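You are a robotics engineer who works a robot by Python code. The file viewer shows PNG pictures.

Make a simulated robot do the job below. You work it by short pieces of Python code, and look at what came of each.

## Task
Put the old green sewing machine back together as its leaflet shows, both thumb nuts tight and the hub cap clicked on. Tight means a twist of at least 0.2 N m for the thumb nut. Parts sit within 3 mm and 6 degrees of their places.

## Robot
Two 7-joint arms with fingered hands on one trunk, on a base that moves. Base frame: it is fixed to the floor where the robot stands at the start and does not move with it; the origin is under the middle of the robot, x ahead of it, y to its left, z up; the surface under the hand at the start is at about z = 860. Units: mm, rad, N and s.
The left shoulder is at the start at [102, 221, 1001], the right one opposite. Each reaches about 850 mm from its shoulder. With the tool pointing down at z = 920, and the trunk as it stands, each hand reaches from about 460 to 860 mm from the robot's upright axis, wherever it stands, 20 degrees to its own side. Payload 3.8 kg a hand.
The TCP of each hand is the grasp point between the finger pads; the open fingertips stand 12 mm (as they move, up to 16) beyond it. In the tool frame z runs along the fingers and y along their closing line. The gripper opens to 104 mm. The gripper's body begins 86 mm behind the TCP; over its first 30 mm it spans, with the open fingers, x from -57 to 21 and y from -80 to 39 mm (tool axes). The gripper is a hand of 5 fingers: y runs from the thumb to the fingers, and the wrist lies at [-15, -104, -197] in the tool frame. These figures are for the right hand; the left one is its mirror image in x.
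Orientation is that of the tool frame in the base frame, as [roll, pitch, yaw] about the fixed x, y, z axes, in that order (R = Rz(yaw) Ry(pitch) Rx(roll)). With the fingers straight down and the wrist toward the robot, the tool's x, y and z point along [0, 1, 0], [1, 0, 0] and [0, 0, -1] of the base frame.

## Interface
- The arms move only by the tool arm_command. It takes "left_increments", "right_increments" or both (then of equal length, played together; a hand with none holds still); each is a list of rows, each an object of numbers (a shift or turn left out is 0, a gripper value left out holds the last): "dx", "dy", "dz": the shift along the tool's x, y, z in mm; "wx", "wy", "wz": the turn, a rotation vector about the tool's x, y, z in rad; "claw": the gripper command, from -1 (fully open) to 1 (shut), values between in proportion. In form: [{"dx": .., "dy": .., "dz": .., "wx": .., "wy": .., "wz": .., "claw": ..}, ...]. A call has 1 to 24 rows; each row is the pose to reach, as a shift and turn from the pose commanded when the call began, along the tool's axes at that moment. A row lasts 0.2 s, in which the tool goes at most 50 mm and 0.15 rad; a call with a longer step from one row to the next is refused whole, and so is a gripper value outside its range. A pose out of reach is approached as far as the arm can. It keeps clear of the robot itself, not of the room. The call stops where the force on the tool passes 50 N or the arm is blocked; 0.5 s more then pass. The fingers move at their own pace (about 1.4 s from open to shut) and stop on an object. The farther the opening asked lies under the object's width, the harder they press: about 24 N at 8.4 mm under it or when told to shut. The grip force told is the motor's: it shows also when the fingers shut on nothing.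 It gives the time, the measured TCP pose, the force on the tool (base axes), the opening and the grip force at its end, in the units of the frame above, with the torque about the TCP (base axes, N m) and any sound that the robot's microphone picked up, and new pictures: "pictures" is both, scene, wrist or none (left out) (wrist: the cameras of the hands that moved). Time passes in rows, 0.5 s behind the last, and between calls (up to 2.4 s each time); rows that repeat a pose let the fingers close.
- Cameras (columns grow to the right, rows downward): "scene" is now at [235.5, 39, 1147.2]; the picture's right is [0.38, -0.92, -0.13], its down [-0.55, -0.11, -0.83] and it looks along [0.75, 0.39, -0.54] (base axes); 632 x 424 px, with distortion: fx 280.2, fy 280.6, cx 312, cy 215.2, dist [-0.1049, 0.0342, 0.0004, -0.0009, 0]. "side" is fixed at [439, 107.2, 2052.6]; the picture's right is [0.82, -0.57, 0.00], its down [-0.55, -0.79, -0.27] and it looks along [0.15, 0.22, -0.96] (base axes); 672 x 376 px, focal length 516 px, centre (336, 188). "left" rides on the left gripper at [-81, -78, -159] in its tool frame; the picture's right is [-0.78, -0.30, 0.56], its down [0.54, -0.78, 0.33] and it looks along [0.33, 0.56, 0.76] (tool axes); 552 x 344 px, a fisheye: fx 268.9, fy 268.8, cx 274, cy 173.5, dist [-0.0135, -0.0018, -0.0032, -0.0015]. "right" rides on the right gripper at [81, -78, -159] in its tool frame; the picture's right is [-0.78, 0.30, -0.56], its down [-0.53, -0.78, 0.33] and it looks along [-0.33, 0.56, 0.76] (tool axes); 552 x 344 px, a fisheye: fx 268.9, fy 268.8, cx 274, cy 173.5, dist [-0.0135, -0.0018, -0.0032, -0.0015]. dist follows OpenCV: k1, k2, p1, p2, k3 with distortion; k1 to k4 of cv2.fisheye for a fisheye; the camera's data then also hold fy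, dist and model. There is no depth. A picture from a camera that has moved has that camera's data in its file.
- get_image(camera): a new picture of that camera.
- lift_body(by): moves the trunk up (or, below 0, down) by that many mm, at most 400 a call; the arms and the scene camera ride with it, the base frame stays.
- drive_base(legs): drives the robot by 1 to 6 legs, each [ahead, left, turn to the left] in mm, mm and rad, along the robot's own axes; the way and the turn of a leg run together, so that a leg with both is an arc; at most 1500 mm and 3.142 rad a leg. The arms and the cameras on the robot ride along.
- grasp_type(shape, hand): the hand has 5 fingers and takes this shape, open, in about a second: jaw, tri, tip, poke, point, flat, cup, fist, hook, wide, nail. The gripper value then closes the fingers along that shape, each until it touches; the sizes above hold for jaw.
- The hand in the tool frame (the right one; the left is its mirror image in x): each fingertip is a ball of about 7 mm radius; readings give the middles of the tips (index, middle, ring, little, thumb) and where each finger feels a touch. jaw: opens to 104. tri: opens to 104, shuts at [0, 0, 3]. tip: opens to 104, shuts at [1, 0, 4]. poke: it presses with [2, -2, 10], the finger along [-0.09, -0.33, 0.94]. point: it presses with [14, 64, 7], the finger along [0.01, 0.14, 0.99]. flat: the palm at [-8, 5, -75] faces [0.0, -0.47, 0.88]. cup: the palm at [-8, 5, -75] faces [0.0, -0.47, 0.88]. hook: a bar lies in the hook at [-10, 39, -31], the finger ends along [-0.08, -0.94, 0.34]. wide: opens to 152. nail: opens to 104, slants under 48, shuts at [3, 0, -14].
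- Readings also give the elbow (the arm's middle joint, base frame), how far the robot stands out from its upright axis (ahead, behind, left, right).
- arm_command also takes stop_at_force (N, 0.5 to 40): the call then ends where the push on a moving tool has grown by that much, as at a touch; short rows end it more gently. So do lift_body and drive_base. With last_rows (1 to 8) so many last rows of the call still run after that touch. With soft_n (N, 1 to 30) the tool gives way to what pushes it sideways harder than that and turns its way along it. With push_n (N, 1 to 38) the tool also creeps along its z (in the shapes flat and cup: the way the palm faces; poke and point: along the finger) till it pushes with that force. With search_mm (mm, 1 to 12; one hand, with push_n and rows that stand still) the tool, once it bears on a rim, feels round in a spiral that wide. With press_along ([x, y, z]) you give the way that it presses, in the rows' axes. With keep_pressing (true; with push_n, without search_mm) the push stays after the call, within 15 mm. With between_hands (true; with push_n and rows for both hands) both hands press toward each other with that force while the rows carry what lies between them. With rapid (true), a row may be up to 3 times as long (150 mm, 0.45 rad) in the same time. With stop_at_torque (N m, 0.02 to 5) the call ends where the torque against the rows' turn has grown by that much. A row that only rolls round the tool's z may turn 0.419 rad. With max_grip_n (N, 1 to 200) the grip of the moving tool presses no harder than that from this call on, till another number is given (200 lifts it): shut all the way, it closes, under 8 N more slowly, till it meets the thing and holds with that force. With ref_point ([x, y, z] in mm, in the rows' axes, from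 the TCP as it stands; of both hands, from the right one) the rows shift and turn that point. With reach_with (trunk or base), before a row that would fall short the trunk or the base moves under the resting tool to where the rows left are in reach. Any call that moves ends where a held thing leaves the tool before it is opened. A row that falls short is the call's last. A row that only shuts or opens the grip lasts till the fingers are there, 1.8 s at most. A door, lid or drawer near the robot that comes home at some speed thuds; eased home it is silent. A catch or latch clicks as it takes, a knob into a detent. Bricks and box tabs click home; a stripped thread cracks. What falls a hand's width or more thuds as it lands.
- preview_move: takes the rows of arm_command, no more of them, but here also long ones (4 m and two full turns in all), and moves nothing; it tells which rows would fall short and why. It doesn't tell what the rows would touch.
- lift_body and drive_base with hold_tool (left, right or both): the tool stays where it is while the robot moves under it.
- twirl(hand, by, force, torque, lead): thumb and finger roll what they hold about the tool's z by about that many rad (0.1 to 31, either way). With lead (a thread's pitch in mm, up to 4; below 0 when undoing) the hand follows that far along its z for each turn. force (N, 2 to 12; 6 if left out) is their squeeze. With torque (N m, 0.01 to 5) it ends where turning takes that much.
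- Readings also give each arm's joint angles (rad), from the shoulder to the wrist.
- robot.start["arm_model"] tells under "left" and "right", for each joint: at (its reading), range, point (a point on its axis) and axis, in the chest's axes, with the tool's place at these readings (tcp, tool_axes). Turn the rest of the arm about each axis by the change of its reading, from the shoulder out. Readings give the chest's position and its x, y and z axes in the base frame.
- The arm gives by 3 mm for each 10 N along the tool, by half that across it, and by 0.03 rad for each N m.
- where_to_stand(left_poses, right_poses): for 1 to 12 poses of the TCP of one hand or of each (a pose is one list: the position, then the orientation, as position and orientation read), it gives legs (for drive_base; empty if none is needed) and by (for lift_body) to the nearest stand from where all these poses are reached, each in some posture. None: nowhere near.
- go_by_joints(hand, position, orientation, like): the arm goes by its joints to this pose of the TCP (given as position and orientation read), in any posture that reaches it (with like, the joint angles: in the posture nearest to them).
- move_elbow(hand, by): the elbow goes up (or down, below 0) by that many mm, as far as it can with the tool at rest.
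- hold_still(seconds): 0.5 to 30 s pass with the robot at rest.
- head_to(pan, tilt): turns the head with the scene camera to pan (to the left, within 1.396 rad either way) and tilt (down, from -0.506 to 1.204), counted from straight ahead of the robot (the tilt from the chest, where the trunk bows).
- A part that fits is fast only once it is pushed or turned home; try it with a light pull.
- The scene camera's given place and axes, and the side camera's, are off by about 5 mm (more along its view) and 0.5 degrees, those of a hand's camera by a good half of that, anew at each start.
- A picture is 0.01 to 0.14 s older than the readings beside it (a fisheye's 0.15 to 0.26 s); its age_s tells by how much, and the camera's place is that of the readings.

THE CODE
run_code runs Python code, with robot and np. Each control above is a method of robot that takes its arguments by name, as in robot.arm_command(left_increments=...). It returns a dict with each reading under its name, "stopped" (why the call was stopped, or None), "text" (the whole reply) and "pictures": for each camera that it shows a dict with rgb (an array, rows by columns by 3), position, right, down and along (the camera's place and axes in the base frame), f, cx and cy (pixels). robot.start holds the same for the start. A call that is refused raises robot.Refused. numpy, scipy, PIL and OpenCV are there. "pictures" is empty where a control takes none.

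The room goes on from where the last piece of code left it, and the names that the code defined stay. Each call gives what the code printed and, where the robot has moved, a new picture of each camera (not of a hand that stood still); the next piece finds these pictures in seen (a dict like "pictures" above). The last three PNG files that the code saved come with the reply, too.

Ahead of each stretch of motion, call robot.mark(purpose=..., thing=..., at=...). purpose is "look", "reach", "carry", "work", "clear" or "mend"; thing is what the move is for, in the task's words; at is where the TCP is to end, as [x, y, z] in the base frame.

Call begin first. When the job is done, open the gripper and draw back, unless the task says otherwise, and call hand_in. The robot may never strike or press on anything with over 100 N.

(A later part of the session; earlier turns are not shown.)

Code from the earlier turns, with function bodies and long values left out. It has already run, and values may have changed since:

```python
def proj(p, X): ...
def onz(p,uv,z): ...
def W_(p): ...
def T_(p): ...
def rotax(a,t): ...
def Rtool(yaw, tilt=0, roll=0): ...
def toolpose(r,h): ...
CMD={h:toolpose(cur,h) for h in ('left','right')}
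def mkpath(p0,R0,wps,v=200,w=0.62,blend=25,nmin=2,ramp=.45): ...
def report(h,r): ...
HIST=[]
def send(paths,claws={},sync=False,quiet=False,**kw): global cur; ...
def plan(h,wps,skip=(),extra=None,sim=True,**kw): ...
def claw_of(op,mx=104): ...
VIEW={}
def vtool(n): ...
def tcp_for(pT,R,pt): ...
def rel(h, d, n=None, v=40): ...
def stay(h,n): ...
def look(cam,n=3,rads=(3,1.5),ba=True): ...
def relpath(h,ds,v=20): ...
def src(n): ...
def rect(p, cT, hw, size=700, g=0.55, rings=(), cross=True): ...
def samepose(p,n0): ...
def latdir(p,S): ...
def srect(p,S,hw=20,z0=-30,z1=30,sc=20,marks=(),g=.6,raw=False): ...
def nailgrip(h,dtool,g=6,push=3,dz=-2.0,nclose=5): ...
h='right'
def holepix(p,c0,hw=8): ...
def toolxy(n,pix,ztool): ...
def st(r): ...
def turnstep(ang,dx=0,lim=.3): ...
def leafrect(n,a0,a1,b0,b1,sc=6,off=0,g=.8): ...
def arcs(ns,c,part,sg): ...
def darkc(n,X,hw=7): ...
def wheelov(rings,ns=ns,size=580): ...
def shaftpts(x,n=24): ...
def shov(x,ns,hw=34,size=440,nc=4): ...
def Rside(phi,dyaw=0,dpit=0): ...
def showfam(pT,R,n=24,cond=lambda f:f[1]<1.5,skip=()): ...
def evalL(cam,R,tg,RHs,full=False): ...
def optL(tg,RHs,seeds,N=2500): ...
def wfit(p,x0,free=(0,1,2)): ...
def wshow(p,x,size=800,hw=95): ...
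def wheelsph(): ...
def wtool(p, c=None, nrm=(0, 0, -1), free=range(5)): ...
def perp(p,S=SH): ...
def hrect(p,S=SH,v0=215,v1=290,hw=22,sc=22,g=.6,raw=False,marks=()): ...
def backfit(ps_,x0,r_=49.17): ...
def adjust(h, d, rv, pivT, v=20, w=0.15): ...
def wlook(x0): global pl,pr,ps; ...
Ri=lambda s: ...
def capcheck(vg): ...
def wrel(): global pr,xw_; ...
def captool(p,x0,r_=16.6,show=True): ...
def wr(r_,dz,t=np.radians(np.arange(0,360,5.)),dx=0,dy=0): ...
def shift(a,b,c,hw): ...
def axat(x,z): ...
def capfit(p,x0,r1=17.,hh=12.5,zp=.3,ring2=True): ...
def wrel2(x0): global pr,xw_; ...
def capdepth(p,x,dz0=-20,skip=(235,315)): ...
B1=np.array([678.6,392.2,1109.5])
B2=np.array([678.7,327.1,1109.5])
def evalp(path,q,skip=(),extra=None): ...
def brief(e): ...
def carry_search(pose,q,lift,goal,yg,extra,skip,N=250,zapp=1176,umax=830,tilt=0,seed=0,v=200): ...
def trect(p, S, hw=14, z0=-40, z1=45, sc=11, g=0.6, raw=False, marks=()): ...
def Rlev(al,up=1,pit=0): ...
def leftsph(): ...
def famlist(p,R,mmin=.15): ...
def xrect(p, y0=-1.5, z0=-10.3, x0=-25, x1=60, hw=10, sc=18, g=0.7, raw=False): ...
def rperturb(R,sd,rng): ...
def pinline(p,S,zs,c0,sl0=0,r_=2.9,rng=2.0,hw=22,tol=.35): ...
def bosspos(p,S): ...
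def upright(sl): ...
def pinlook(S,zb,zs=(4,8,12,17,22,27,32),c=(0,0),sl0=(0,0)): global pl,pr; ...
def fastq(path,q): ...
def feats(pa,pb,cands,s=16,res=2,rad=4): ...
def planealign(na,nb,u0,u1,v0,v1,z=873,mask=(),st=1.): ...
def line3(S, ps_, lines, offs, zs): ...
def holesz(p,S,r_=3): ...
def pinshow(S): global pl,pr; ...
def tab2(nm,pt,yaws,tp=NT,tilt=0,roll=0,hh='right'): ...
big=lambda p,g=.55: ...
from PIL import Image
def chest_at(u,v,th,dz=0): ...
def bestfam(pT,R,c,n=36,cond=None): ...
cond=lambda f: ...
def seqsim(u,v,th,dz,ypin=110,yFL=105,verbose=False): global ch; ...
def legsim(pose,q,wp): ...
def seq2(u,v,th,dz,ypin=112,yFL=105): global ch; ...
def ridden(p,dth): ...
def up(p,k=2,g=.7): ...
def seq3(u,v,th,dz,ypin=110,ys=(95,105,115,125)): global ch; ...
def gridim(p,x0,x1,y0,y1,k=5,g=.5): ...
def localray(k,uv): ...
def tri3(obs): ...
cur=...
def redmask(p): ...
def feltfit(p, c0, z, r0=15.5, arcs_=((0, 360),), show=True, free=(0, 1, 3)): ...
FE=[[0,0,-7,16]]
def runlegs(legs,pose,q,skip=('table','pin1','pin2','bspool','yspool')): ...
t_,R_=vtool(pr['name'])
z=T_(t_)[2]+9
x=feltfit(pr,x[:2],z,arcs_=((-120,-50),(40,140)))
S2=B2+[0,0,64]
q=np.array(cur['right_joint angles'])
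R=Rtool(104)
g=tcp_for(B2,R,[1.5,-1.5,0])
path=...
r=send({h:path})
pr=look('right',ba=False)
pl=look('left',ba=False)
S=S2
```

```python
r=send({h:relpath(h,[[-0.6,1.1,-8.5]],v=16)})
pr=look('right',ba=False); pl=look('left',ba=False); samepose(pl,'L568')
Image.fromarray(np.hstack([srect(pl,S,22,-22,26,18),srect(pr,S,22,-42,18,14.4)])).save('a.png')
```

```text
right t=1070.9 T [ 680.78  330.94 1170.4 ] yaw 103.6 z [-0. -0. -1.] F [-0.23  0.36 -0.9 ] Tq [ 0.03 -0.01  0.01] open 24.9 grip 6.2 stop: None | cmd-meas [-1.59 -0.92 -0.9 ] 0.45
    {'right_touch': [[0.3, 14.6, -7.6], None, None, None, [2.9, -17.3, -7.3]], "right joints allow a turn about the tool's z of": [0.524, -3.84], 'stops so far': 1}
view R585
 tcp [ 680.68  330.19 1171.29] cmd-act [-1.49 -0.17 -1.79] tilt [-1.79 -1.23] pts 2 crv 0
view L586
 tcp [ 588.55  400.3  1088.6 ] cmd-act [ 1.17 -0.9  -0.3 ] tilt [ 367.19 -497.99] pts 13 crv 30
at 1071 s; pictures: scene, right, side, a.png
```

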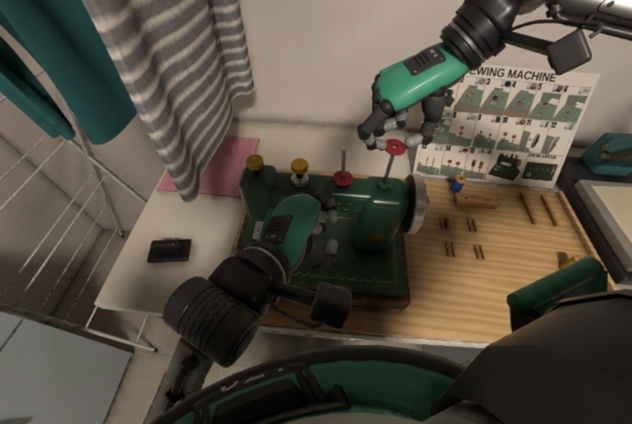

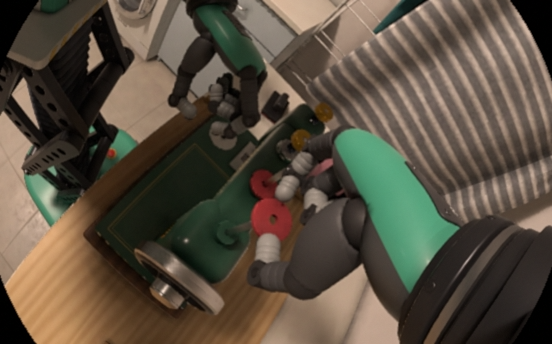

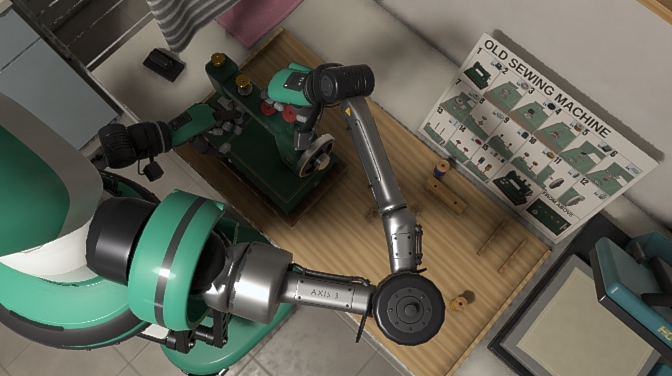

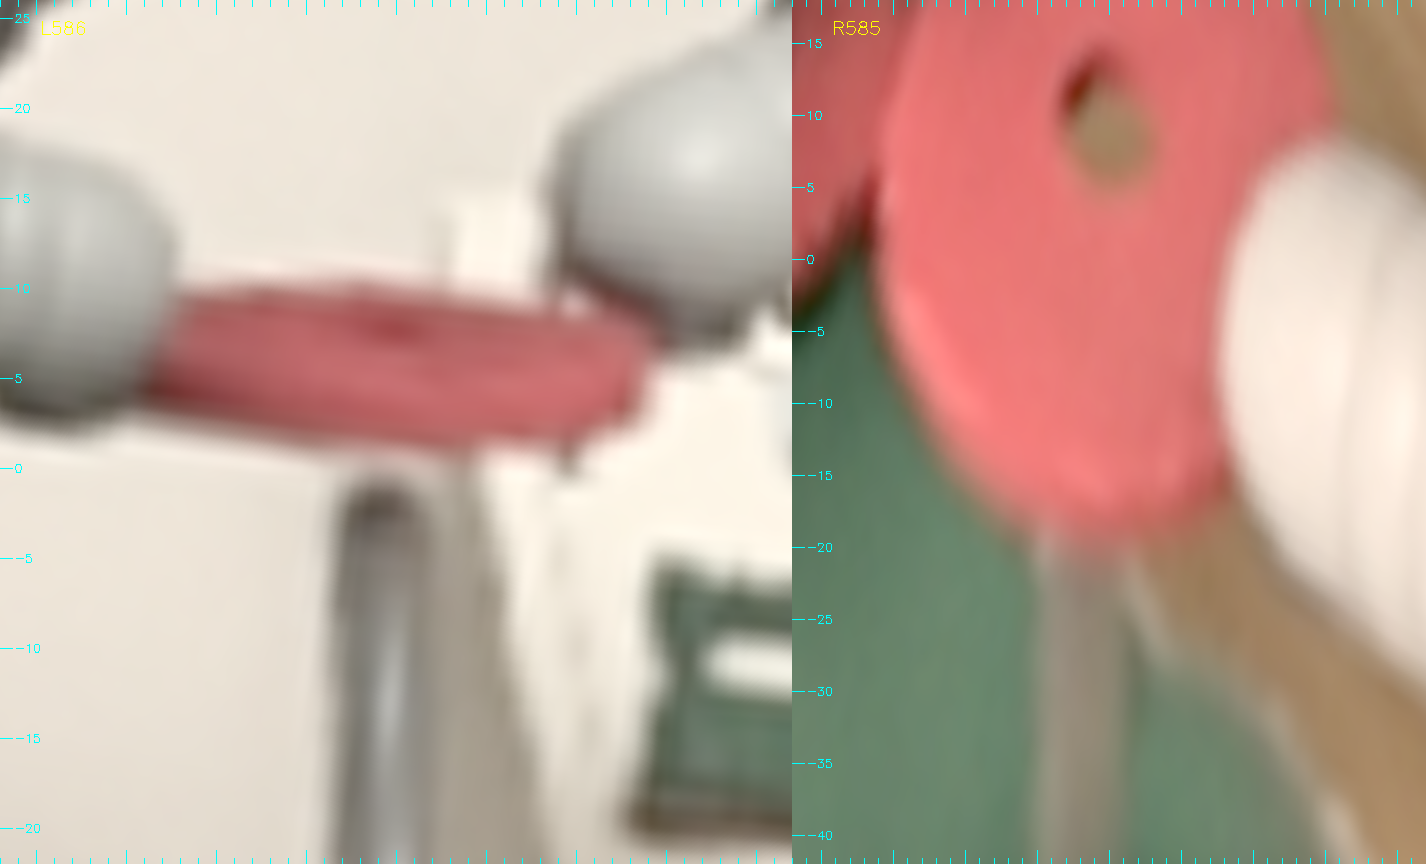

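```python
r=send({h:rel(h,[-1.4,0.1,-1],n=1)+[(CMD[h][0]+W_([-1.4,0.1,-z]),CMD[h][1]) for z in (2.5,4.5,7,9.5,12,14.5)]},stop_at_force=2.2)
pr=look('right',ba=False); pl=look('left',ba=False); samepose(pl,'L568')
Image.fromarray(np.hstack([srect(pl,S,35,-30,45,11),srect(pr,S,35,-35,40,11)])).save('a.png')
```

```text
right t=1072.6 T [ 680.2   328.82 1157.3 ] yaw 103.6 z [-0. -0. -1.] F [-0.29  0.07 -0.1 ] Tq [ 0.02 -0.01  0.  ] open 24.9 grip 5.4 stop: None | cmd-meas [-2.41  1.3  -2.3 ] 0.47
    {'right_touch': [[-0.4, 14.9, -9.2], None, None, None, [2.8, -17.3, -6.9]], "right joints allow a turn about the tool's z of": [0.524, -3.84], 'stops so far': 1}
view R587
 tcp [ 679.42  329.71 1157.36] cmd-act [-1.63  0.41 -2.36] tilt [-1.34 -1.74] pts 2 crv 0
view L588
 tcp [ 588.46  400.17 1088.66] cmd-act [ 1.26 -0.77 -0.36] tilt [ 367.24 -497.94] pts 11 crv 21
at 1073 s; pictures: scene, right, side, a.png
```

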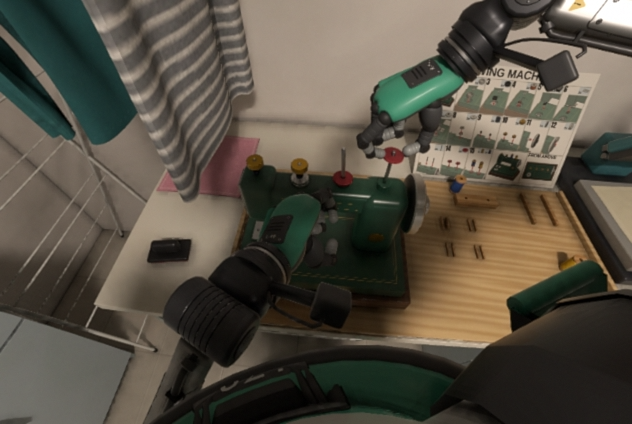

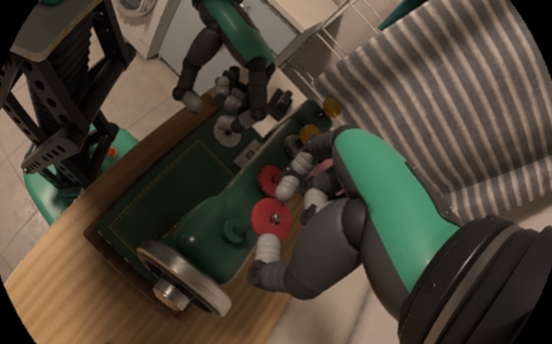

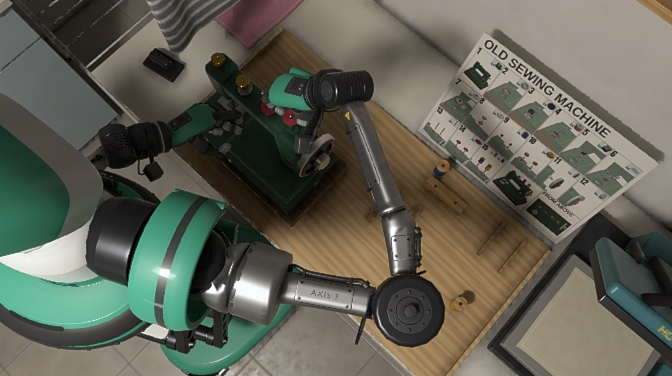

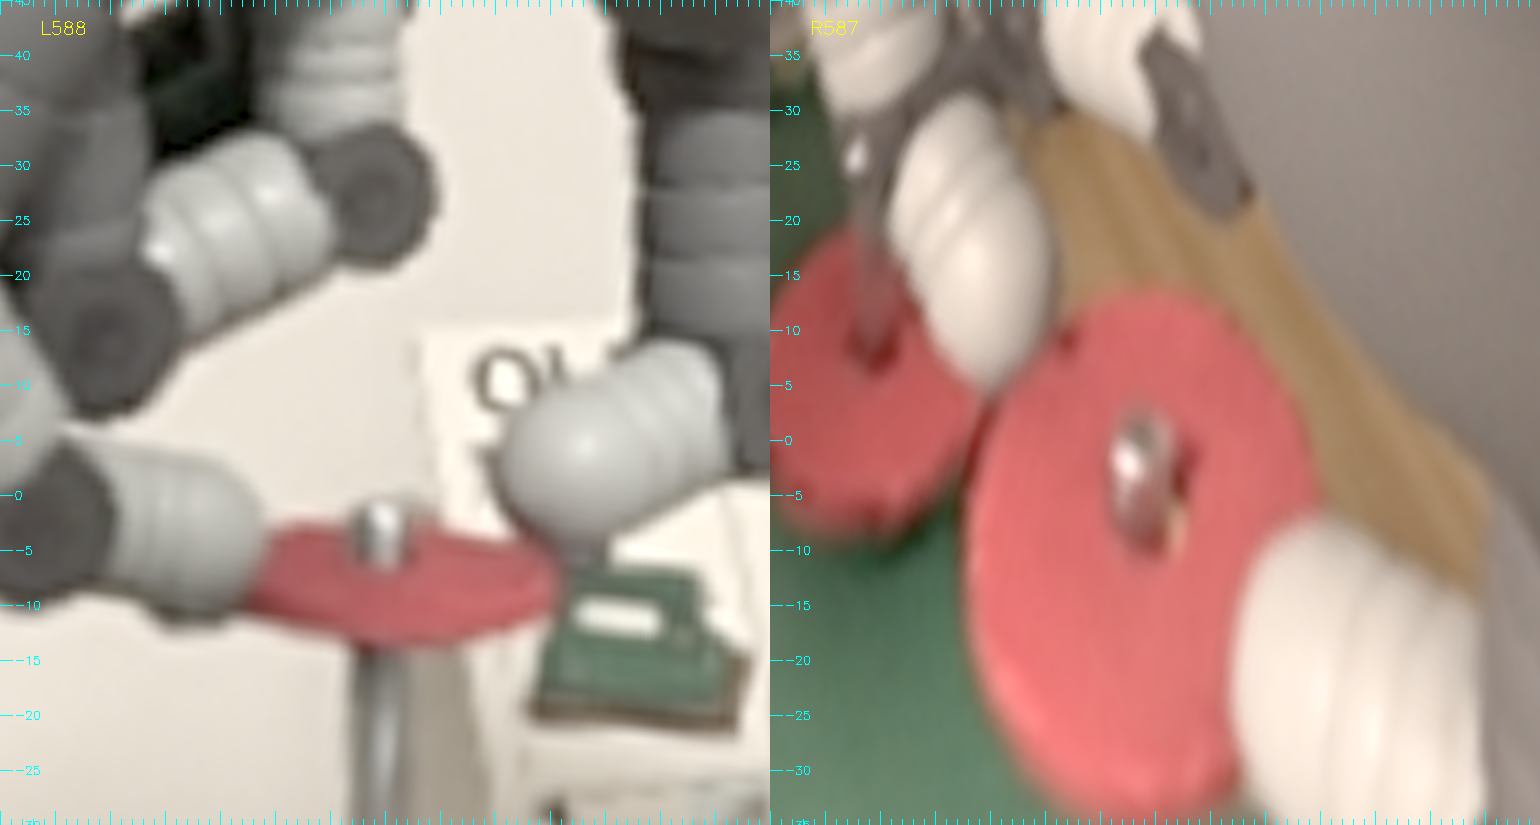

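```python
p0,R0=CMD[h]; fc=np.array([1,-1.5,-8.]); c=p0+R0@fc; R1=R0@rotax([0,1,0],np.radians(9))
wps=[(c+[0,0,-11]-R1@fc,R1),(c+[0,0,-45]-R1@fc,R1)]
path=mkpath(p0,R0,wps,v=24,w=.2,blend=4,ramp=.25); e=evalp(path,np.array(cur['right_joint angles']),('pin2','boss2')); print(brief(e))
if e['hc'][0]>5:
    r=send({h:path},stop_at_force=2.2)
    pl=look('left',ba=False); samepose(pl,'L568')
    Image.fromarray(srect(pl,S,60,-80,25,9)).save('a.png')
```

```text
{'Q': [1.43, 1.52, -1.48, 2.12, -1.03, 1.18, 2.3], 'ok': True, 'mg': 0.29, 'ca': 144.7, 'stp': 0.03, 'hc': (14.3, 'pin1', 15), 'q2': 1.59, 'n': 13}
right t=1075.6 T [ 678.08  330.32 1110.9 ] yaw 103.7 z [-0.15 -0.04 -0.99] F [0.26 0.25 0.7 ] Tq [-0.01  0.02 -0.01] open 25.1 grip 5.7 stop: None | cmd-meas [-1.51 -0.51 -0.96] 0.36
    {'right_touch': [[-1.4, 15.5, -8.4], None, None, None, [1.9, -17.5, -6.6]], "right joints allow a turn about the tool's z of": [0.524, -4.189], 'stops so far': 1}
view L589
 tcp [ 588.45  400.17 1088.66] cmd-act [ 1.27 -0.77 -0.36] tilt [ 367.23 -497.94] pts 11 crv 20
at 1076 s; pictures: scene, right, side, a.png
```

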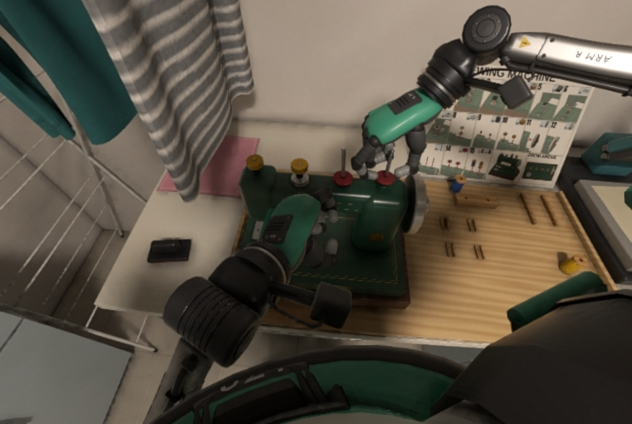

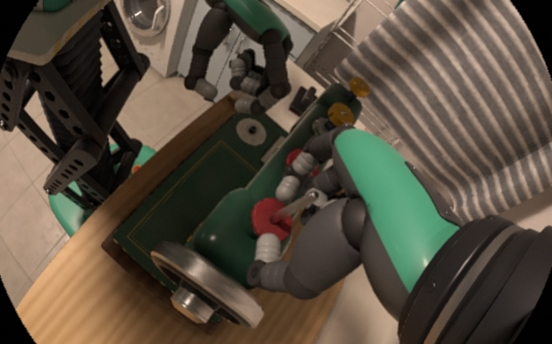

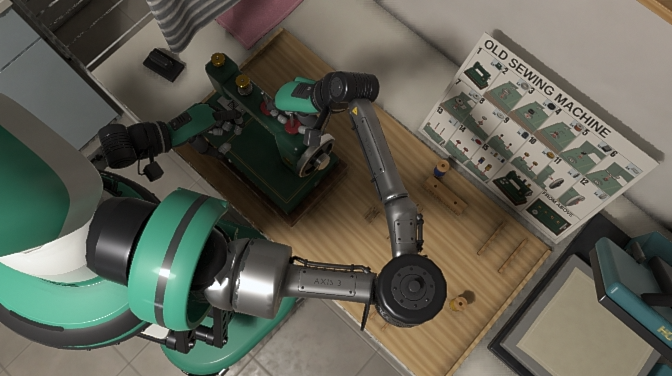

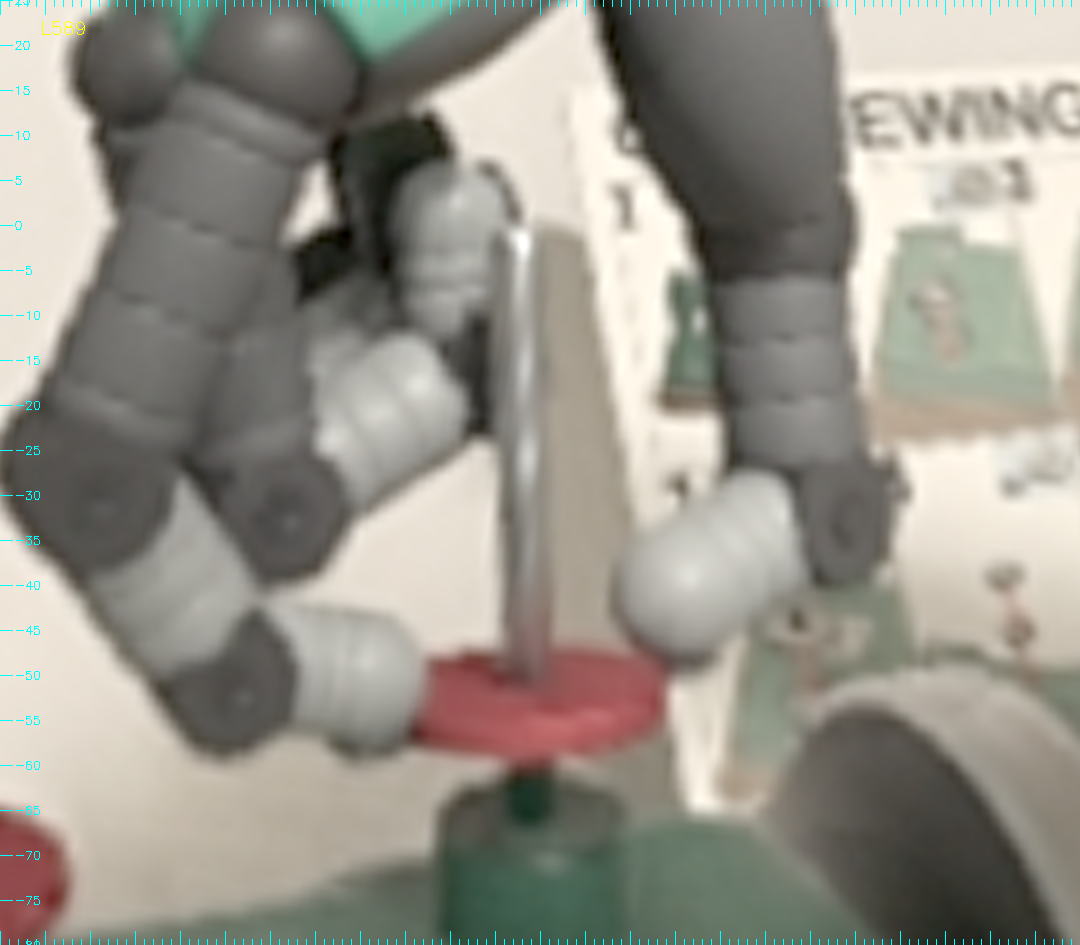

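```python
robot.mark(purpose='clear',thing='red felt',at=(CMD[h][0]+[0,0,88]).round().tolist())
r=send({h:rel(h,[0,0,-3],n=2)},{h:[1.0,1.0]}) if False else None
r=send({h:stay(h,2)},{h:claw_of(32)}); print(r.get('right_touch'))
path=mkpath(*CMD[h],[(CMD[h][0]+[0,0,88],None)],v=80)
r=send({h:path}); print(r.get('right_touch'),r.get('heard'),r['right_joint angles'])
pl=look('left',ba=False); samepose(pl,'L568'); pr=look('right',ba=False)
Image.fromarray(np.hstack([srect(pl,B1+[0,0,64],22,-80,10,9),srect(pl,S2,22,-80,10,9),srect(pr,B1+[0,0,64],22,-80,10,9),srect(pr,S2,22,-80,10,9)])).save('a.png')
```

```text
right t=1077.1 T [ 678.12  330.52 1111.2 ] yaw 103.8 z [-0.15 -0.04 -0.99] F [ 0.23 -0.36  0.7 ] Tq [-0.02  0.02  0.  ] open 31.7 grip 0.0 stop: None | cmd-meas [-1.56 -0.71 -1.26] 0.25
    {'left_mean force': [-0.03, 0.17, 0.01], 'right_mean force': [0.03, 0.09, -0.16], "right joints allow a turn about the tool's z of": [0.524, -4.189], 'stops so far': 1}
None
right t=1079.1 T [ 677.95  327.48 1198.9 ] yaw 103.8 z [-0.15 -0.04 -0.99] F [-0.36 -0.23  0.2 ] Tq [ 0.04  0.02 -0.01] open 31.7 grip 0.0 stop: None | cmd-meas [-1.38  2.33 -0.96] 0.25
    {"right joints allow a turn about the tool's z of": [0.524, -5.411], 'stops so far': 1}
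None None [1.525, 1.497, -1.306, 2.094, -0.929, 1.365, 2.431]
view L590
 tcp [ 588.36  400.19 1088.66] cmd-act [ 1.35 -0.79 -0.36] tilt [ 367.26 -497.95] pts 13 crv 12
view R591
 tcp [ 677.68  328.47 1199.58] cmd-act [-1.12  1.35 -1.63] tilt [-150.17  -36.59] pts 2 crv 0
at 1079 s; pictures: scene, right, side, a.png
```

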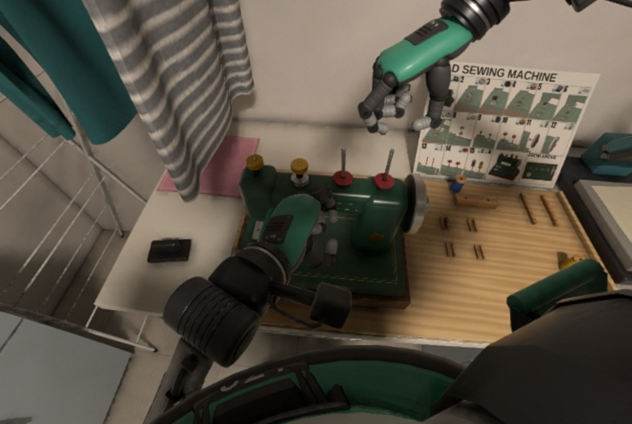

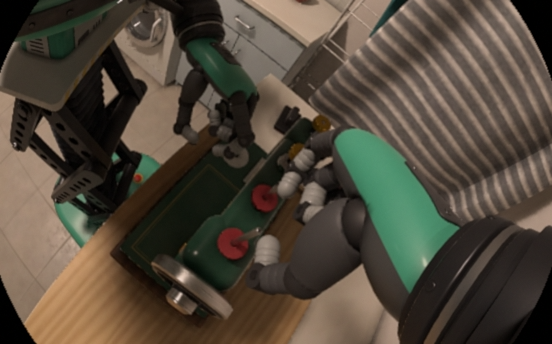

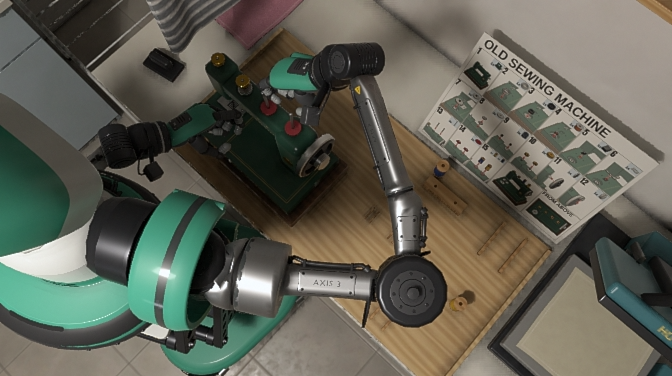

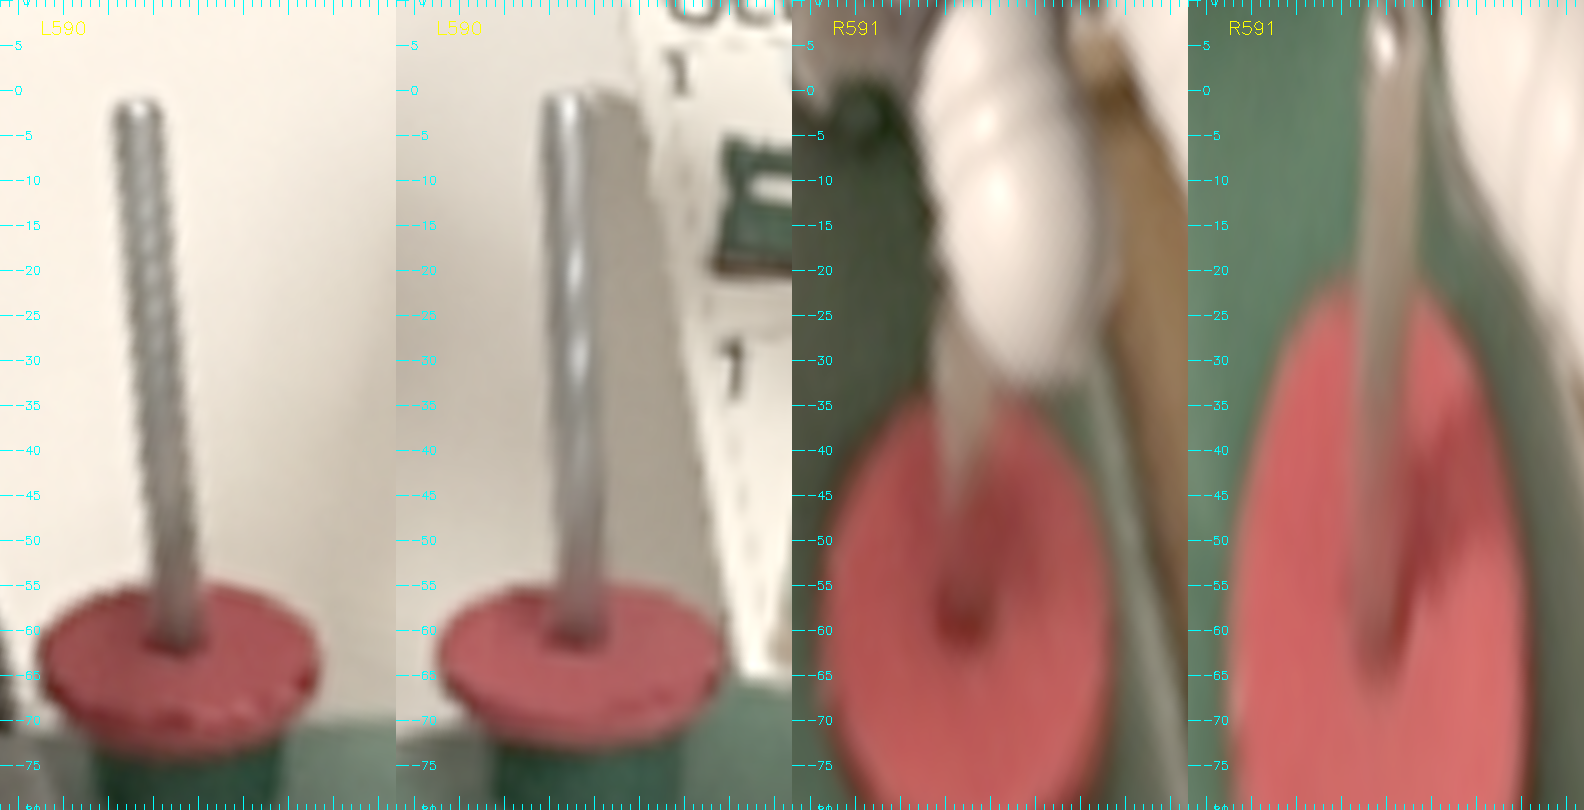

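```python
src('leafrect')
near=sorted([(np.linalg.norm(T_(VIEW[k]['position'])-[960,60,920]),k) for k in VIEW if k[0]=='R' and (lambda uv:20<uv[0]<530 and 15<uv[1]<330)(proj(VIEW[k],W_([965,60,915]))) and (W_([965,60,915])-VIEW[k]['position'])@np.array(VIEW[k]['along'])>0])[:8]; print(near)
Image.fromarray(np.hstack([srect(VIEW[k],[673,-150,873],24,-12,62,10) for k in('R578','R579','R581')])).save('a.png')
Image.fromarray(np.hstack([srect(VIEW[k],[893.7,74.3,873],24,-12,62,10) for d_,k in near[:3]])).save('b.png')
Image.fromarray(up(VIEW[near[0][1]],3)).save('c.png')
```

```text
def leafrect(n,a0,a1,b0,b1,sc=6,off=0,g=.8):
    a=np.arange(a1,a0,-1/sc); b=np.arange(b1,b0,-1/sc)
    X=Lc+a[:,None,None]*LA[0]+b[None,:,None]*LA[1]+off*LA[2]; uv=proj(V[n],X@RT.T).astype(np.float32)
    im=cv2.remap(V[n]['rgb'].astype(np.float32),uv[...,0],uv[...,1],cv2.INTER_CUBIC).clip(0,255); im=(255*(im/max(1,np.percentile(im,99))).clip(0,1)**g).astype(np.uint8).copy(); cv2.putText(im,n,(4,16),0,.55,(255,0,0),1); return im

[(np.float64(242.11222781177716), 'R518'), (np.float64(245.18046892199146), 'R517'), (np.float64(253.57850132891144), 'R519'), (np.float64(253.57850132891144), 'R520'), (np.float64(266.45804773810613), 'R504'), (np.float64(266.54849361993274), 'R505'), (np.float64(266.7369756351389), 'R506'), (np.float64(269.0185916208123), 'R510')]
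at 1079 s; pictures: a.png, b.png, c.png
```

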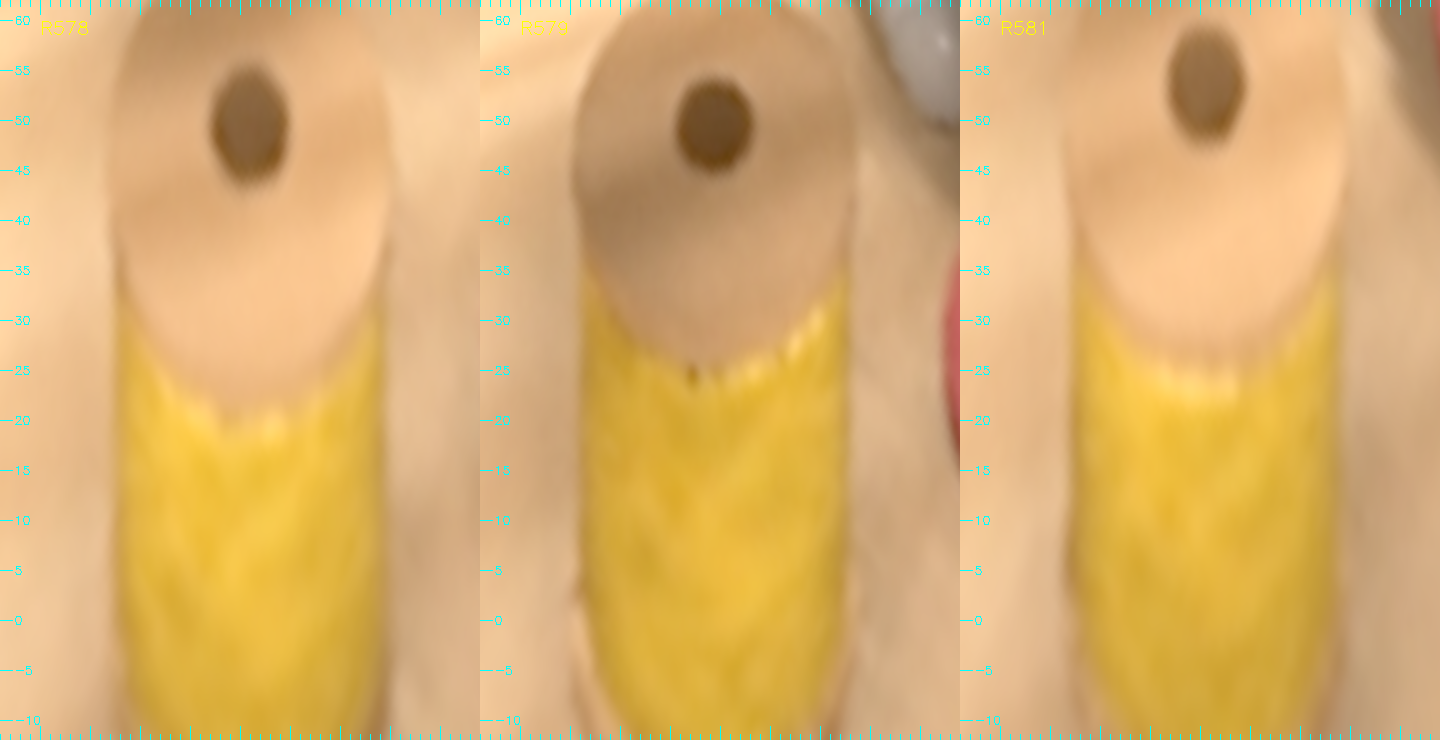

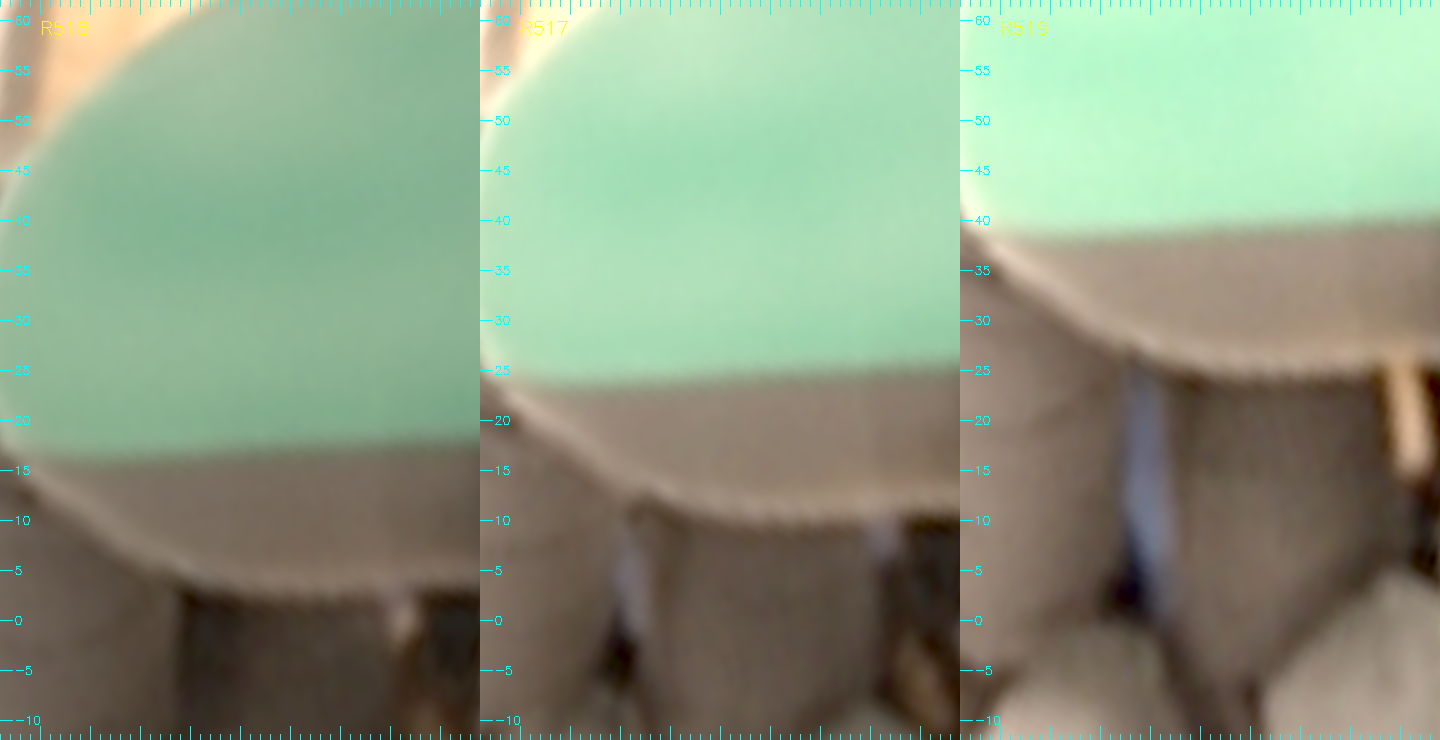

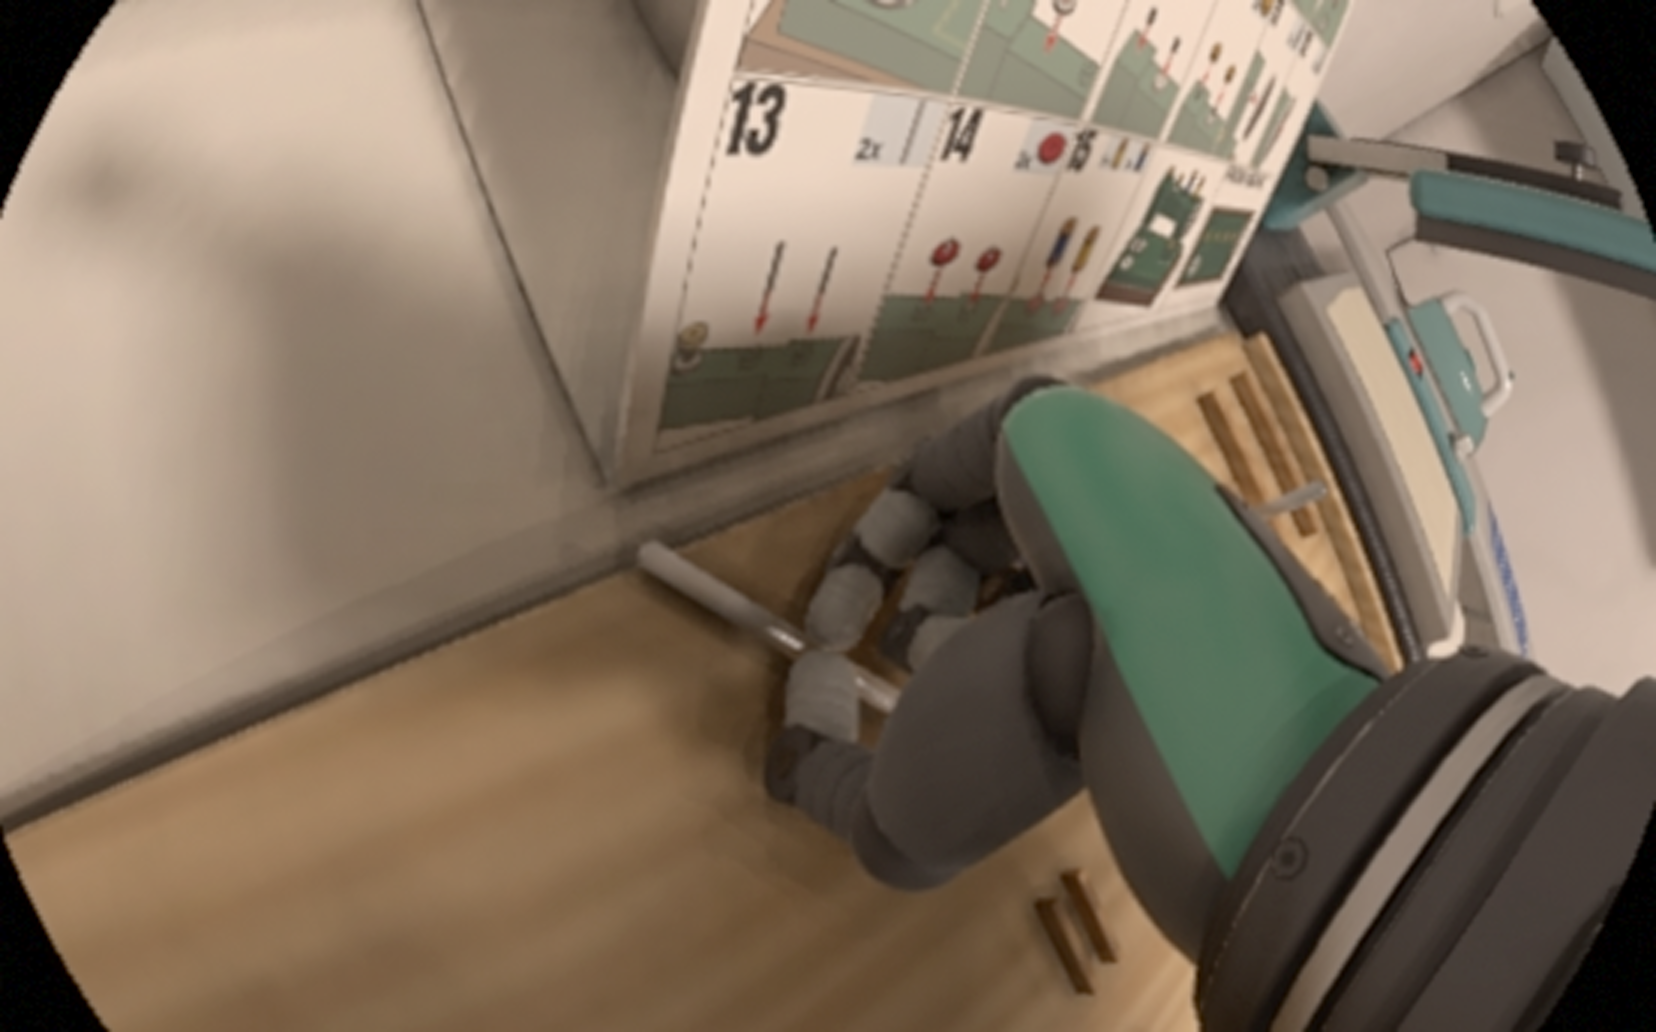

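```python
R=Rtool(75); pH=tcp_for([893.7,74.3,0],R,[-1,0.3,0]); pH[2]=945
robot.mark(purpose='reach',thing='blue spool',at=W_([pH[0],pH[1],909]).round().tolist())
r=robot.grasp_type(shape='tri',hand=h); cur=r; HIST.append(r); report(h,r); CMD[h]=toolpose(cur,h)
TI=[[6,30,4,8],[-11,30,4,8],[0,-30,3,8]]
path=plan(h,[([790,230,1180],Rtool(98,3)),(pH+[-5,8,70],R),(pH,R)],skip=('table',),extra=TI,v=220,blend=35)
```

```text
right t=1080.0 T [ 678.16  327.54 1198.6 ] yaw 103.8 z [-0.15 -0.04 -0.99] F [ 0.38  0.32 -0.6 ] Tq [-0.02  0.    0.03] open 92.4 grip 0.0 stop: None | cmd-meas [-1.6   2.28 -0.66] 0.25
    {'stops so far': 1}
 sim right rows 13 ik True hand (12.5, 'pin2', 28, 1) arm (182.6, 'leaflet', 11, 12) jmargin 0.44 elbow [ 584.   -7. 1285.] q [ 1.13  1.37 -1.64  0.99 -0.61  1.03  1.48]
 preview: every row is in reach
at 1080 s; pictures: scene, right, side
```

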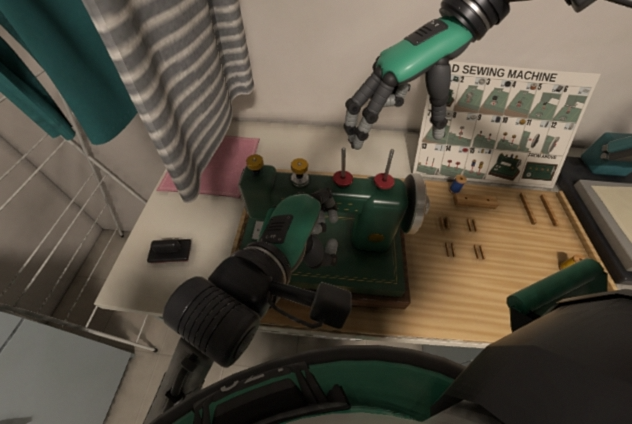

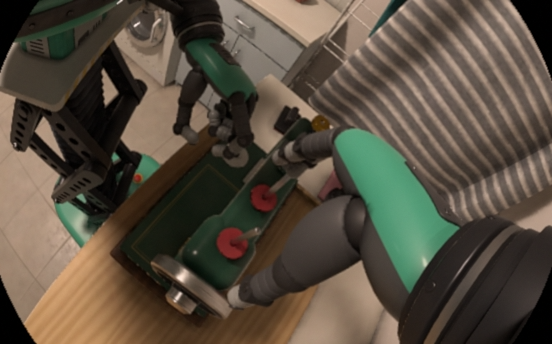

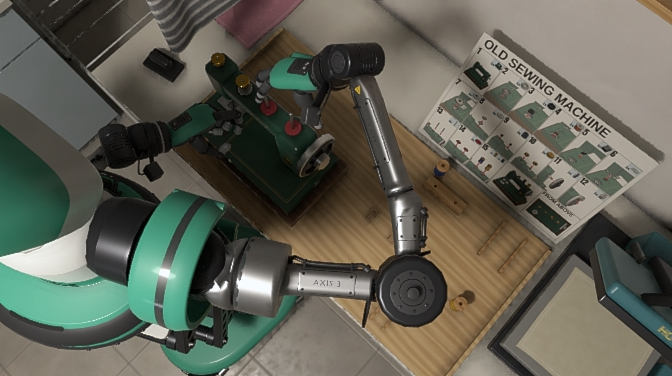

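```python
path=plan(h,[([770,255,1205],Rtool(99,4)),(pH+[-5,8,70],R),(pH,R)],skip=('table',),extra=TI,v=220,blend=35)
r=send({h:path},{h:claw_of(48)}); print(r['right_fingertips'],r['right_joint angles'])
pr=look('right',ba=False); t_,R_=vtool(pr['name'])
Image.fromarray(np.hstack([rect(pr,[893.7,74.3,z],36,size=700,rings=(14,3.9)) for z in(920,873)])).save('a.png')
```

```text
sim right rows 13 ik True hand (16.0, 'bspool', 29, 12) arm (182.6, 'leaflet', 11, 12) jmargin 0.44 elbow [ 584.   -7. 1285.] q [ 1.13  1.37 -1.64  0.99 -0.61  1.03  1.48]
 preview: every row is in reach
right t=1083.3 T [893.32  76.71 944.2 ] yaw 75.2 z [ 0.    0.01 -1.  ] F [ 0.16  0.27 -0.3 ] Tq [-0.01 -0.01  0.  ] open 47.9 grip 0.1 stop: None | cmd-meas [-0.66 -2.44  0.8 ] 0.44
    {"right joints allow a turn about the tool's z of": [0.698, -0.524], 'stops so far': 1}
[[8.2, 30.6, 3.5], [-9.4, 31.0, 4.4], [-24.3, -7.0, -54.9], [-35.4, -8.4, -61.8], [0.2, -32.0, 2.6]] [1.18, 1.365, -1.7, 0.984, -0.585, 1.031, 1.47]
view R592
 tcp [893.31  76.8  944.01] cmd-act [-0.66 -2.54  0.99] tilt [3.04 5.87] pts 2 crv 0
at 1083 s; pictures: scene, right, side, a.png
```

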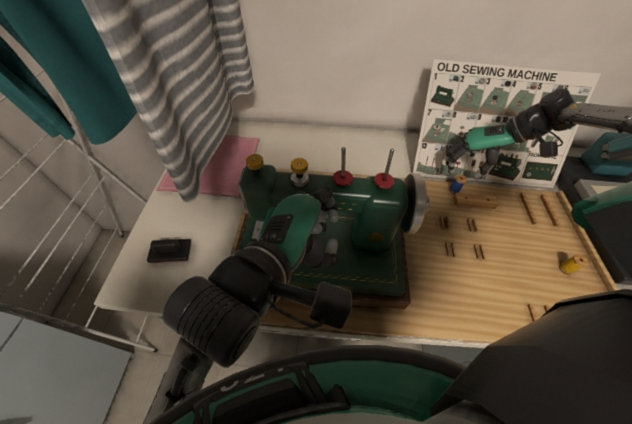

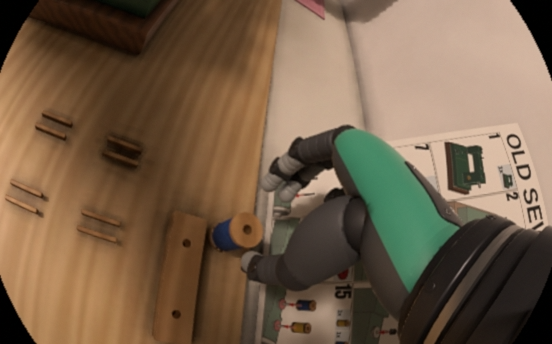

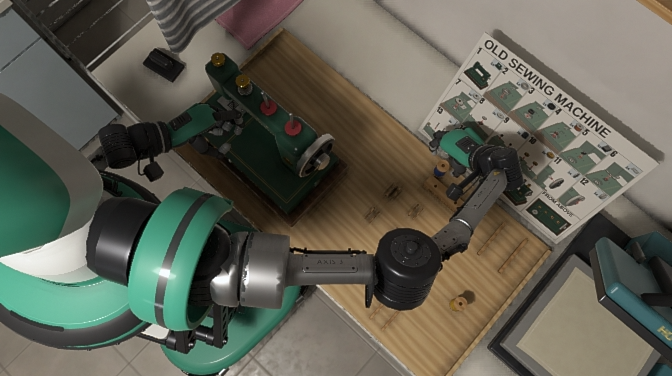

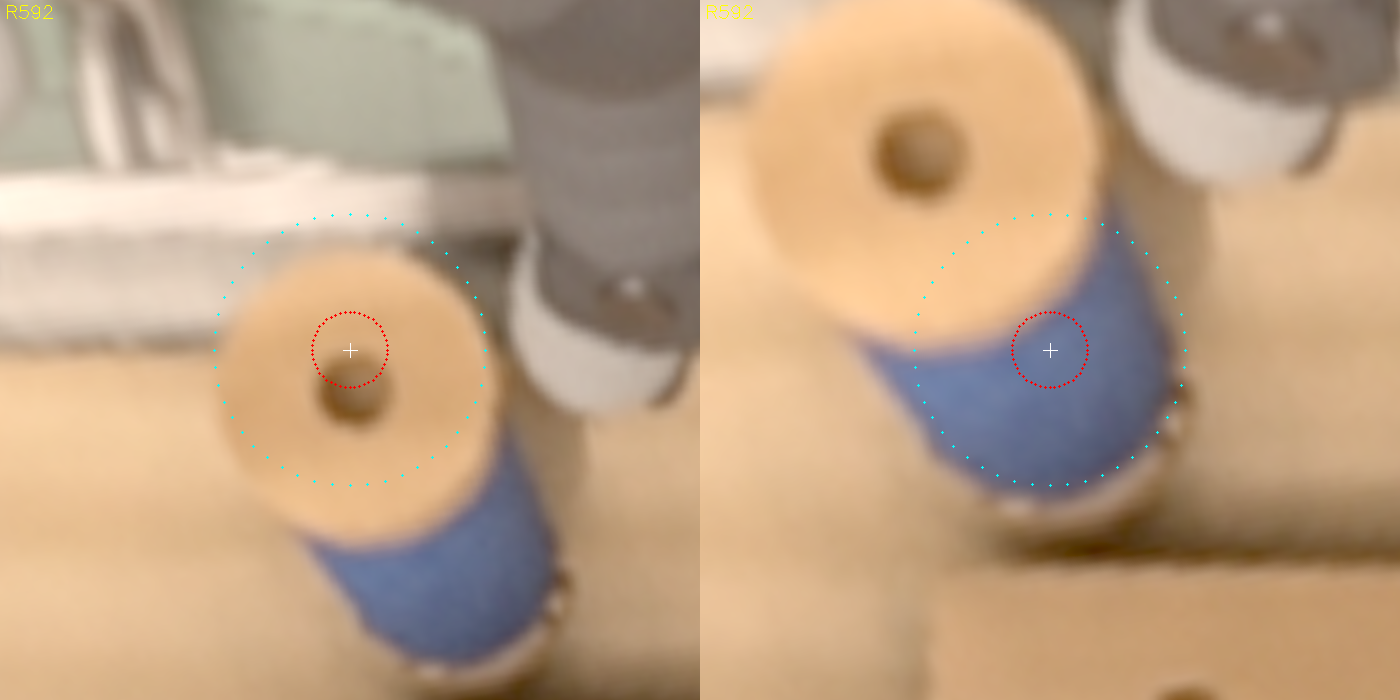

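```python
PT=np.array([-0.8,0.4,0]); tgt=np.array([889.6,73.8,0])-T_(R_@PT); d=tgt-T_(t_); d[2]=912-T_(t_)[2]; print(d)
r=send({h:relpath(h,[d*[1,1,.3],d],v=45)})
pr=look('right',ba=False); t_,R_=vtool(pr['name'])
def spooltop(p,c0,z):
    pix=holepix(p,proj(p,W_([c0[0],c0[1],z])),9); X=T_(onz(p,pix,z)); t_,R_=vtool(p['name']); print('spool top',X.round(2),'tool',(R_.T@(W_(X)-t_)).round(2)); return X
X=spooltop(pr,[889.6,73.8],920.3)
Image.fromarray(np.hstack([rect(pr,[X[0],X[1],z],45,size=700,rings=(14,3.9)) for z in(920.3,873)])).save('a.png')
```

```text
[ -4.59  -3.19 -32.01]
right t=1084.9 T [889.51  73.47 912.8 ] yaw 75.2 z [ 0.  0. -1.] F [ 0.11 -0.43 -0.1 ] Tq [ 0.03  0.   -0.01] open 47.9 grip 0.0 stop: None | cmd-meas [-1.44 -2.39  0.19] 0.35
    {"right joints allow a turn about the tool's z of": [0.698, -0.524], 'stops so far': 1}
view R593
 tcp [888.89  73.69 913.27] cmd-act [-0.82 -2.61 -0.28] tilt [4.41 4.91] pts 2 crv 0
spool top [890.52  75.17 920.3 ] tool [-1.21  1.9  -7.02]
at 1085 s; pictures: scene, right, side, a.png
```

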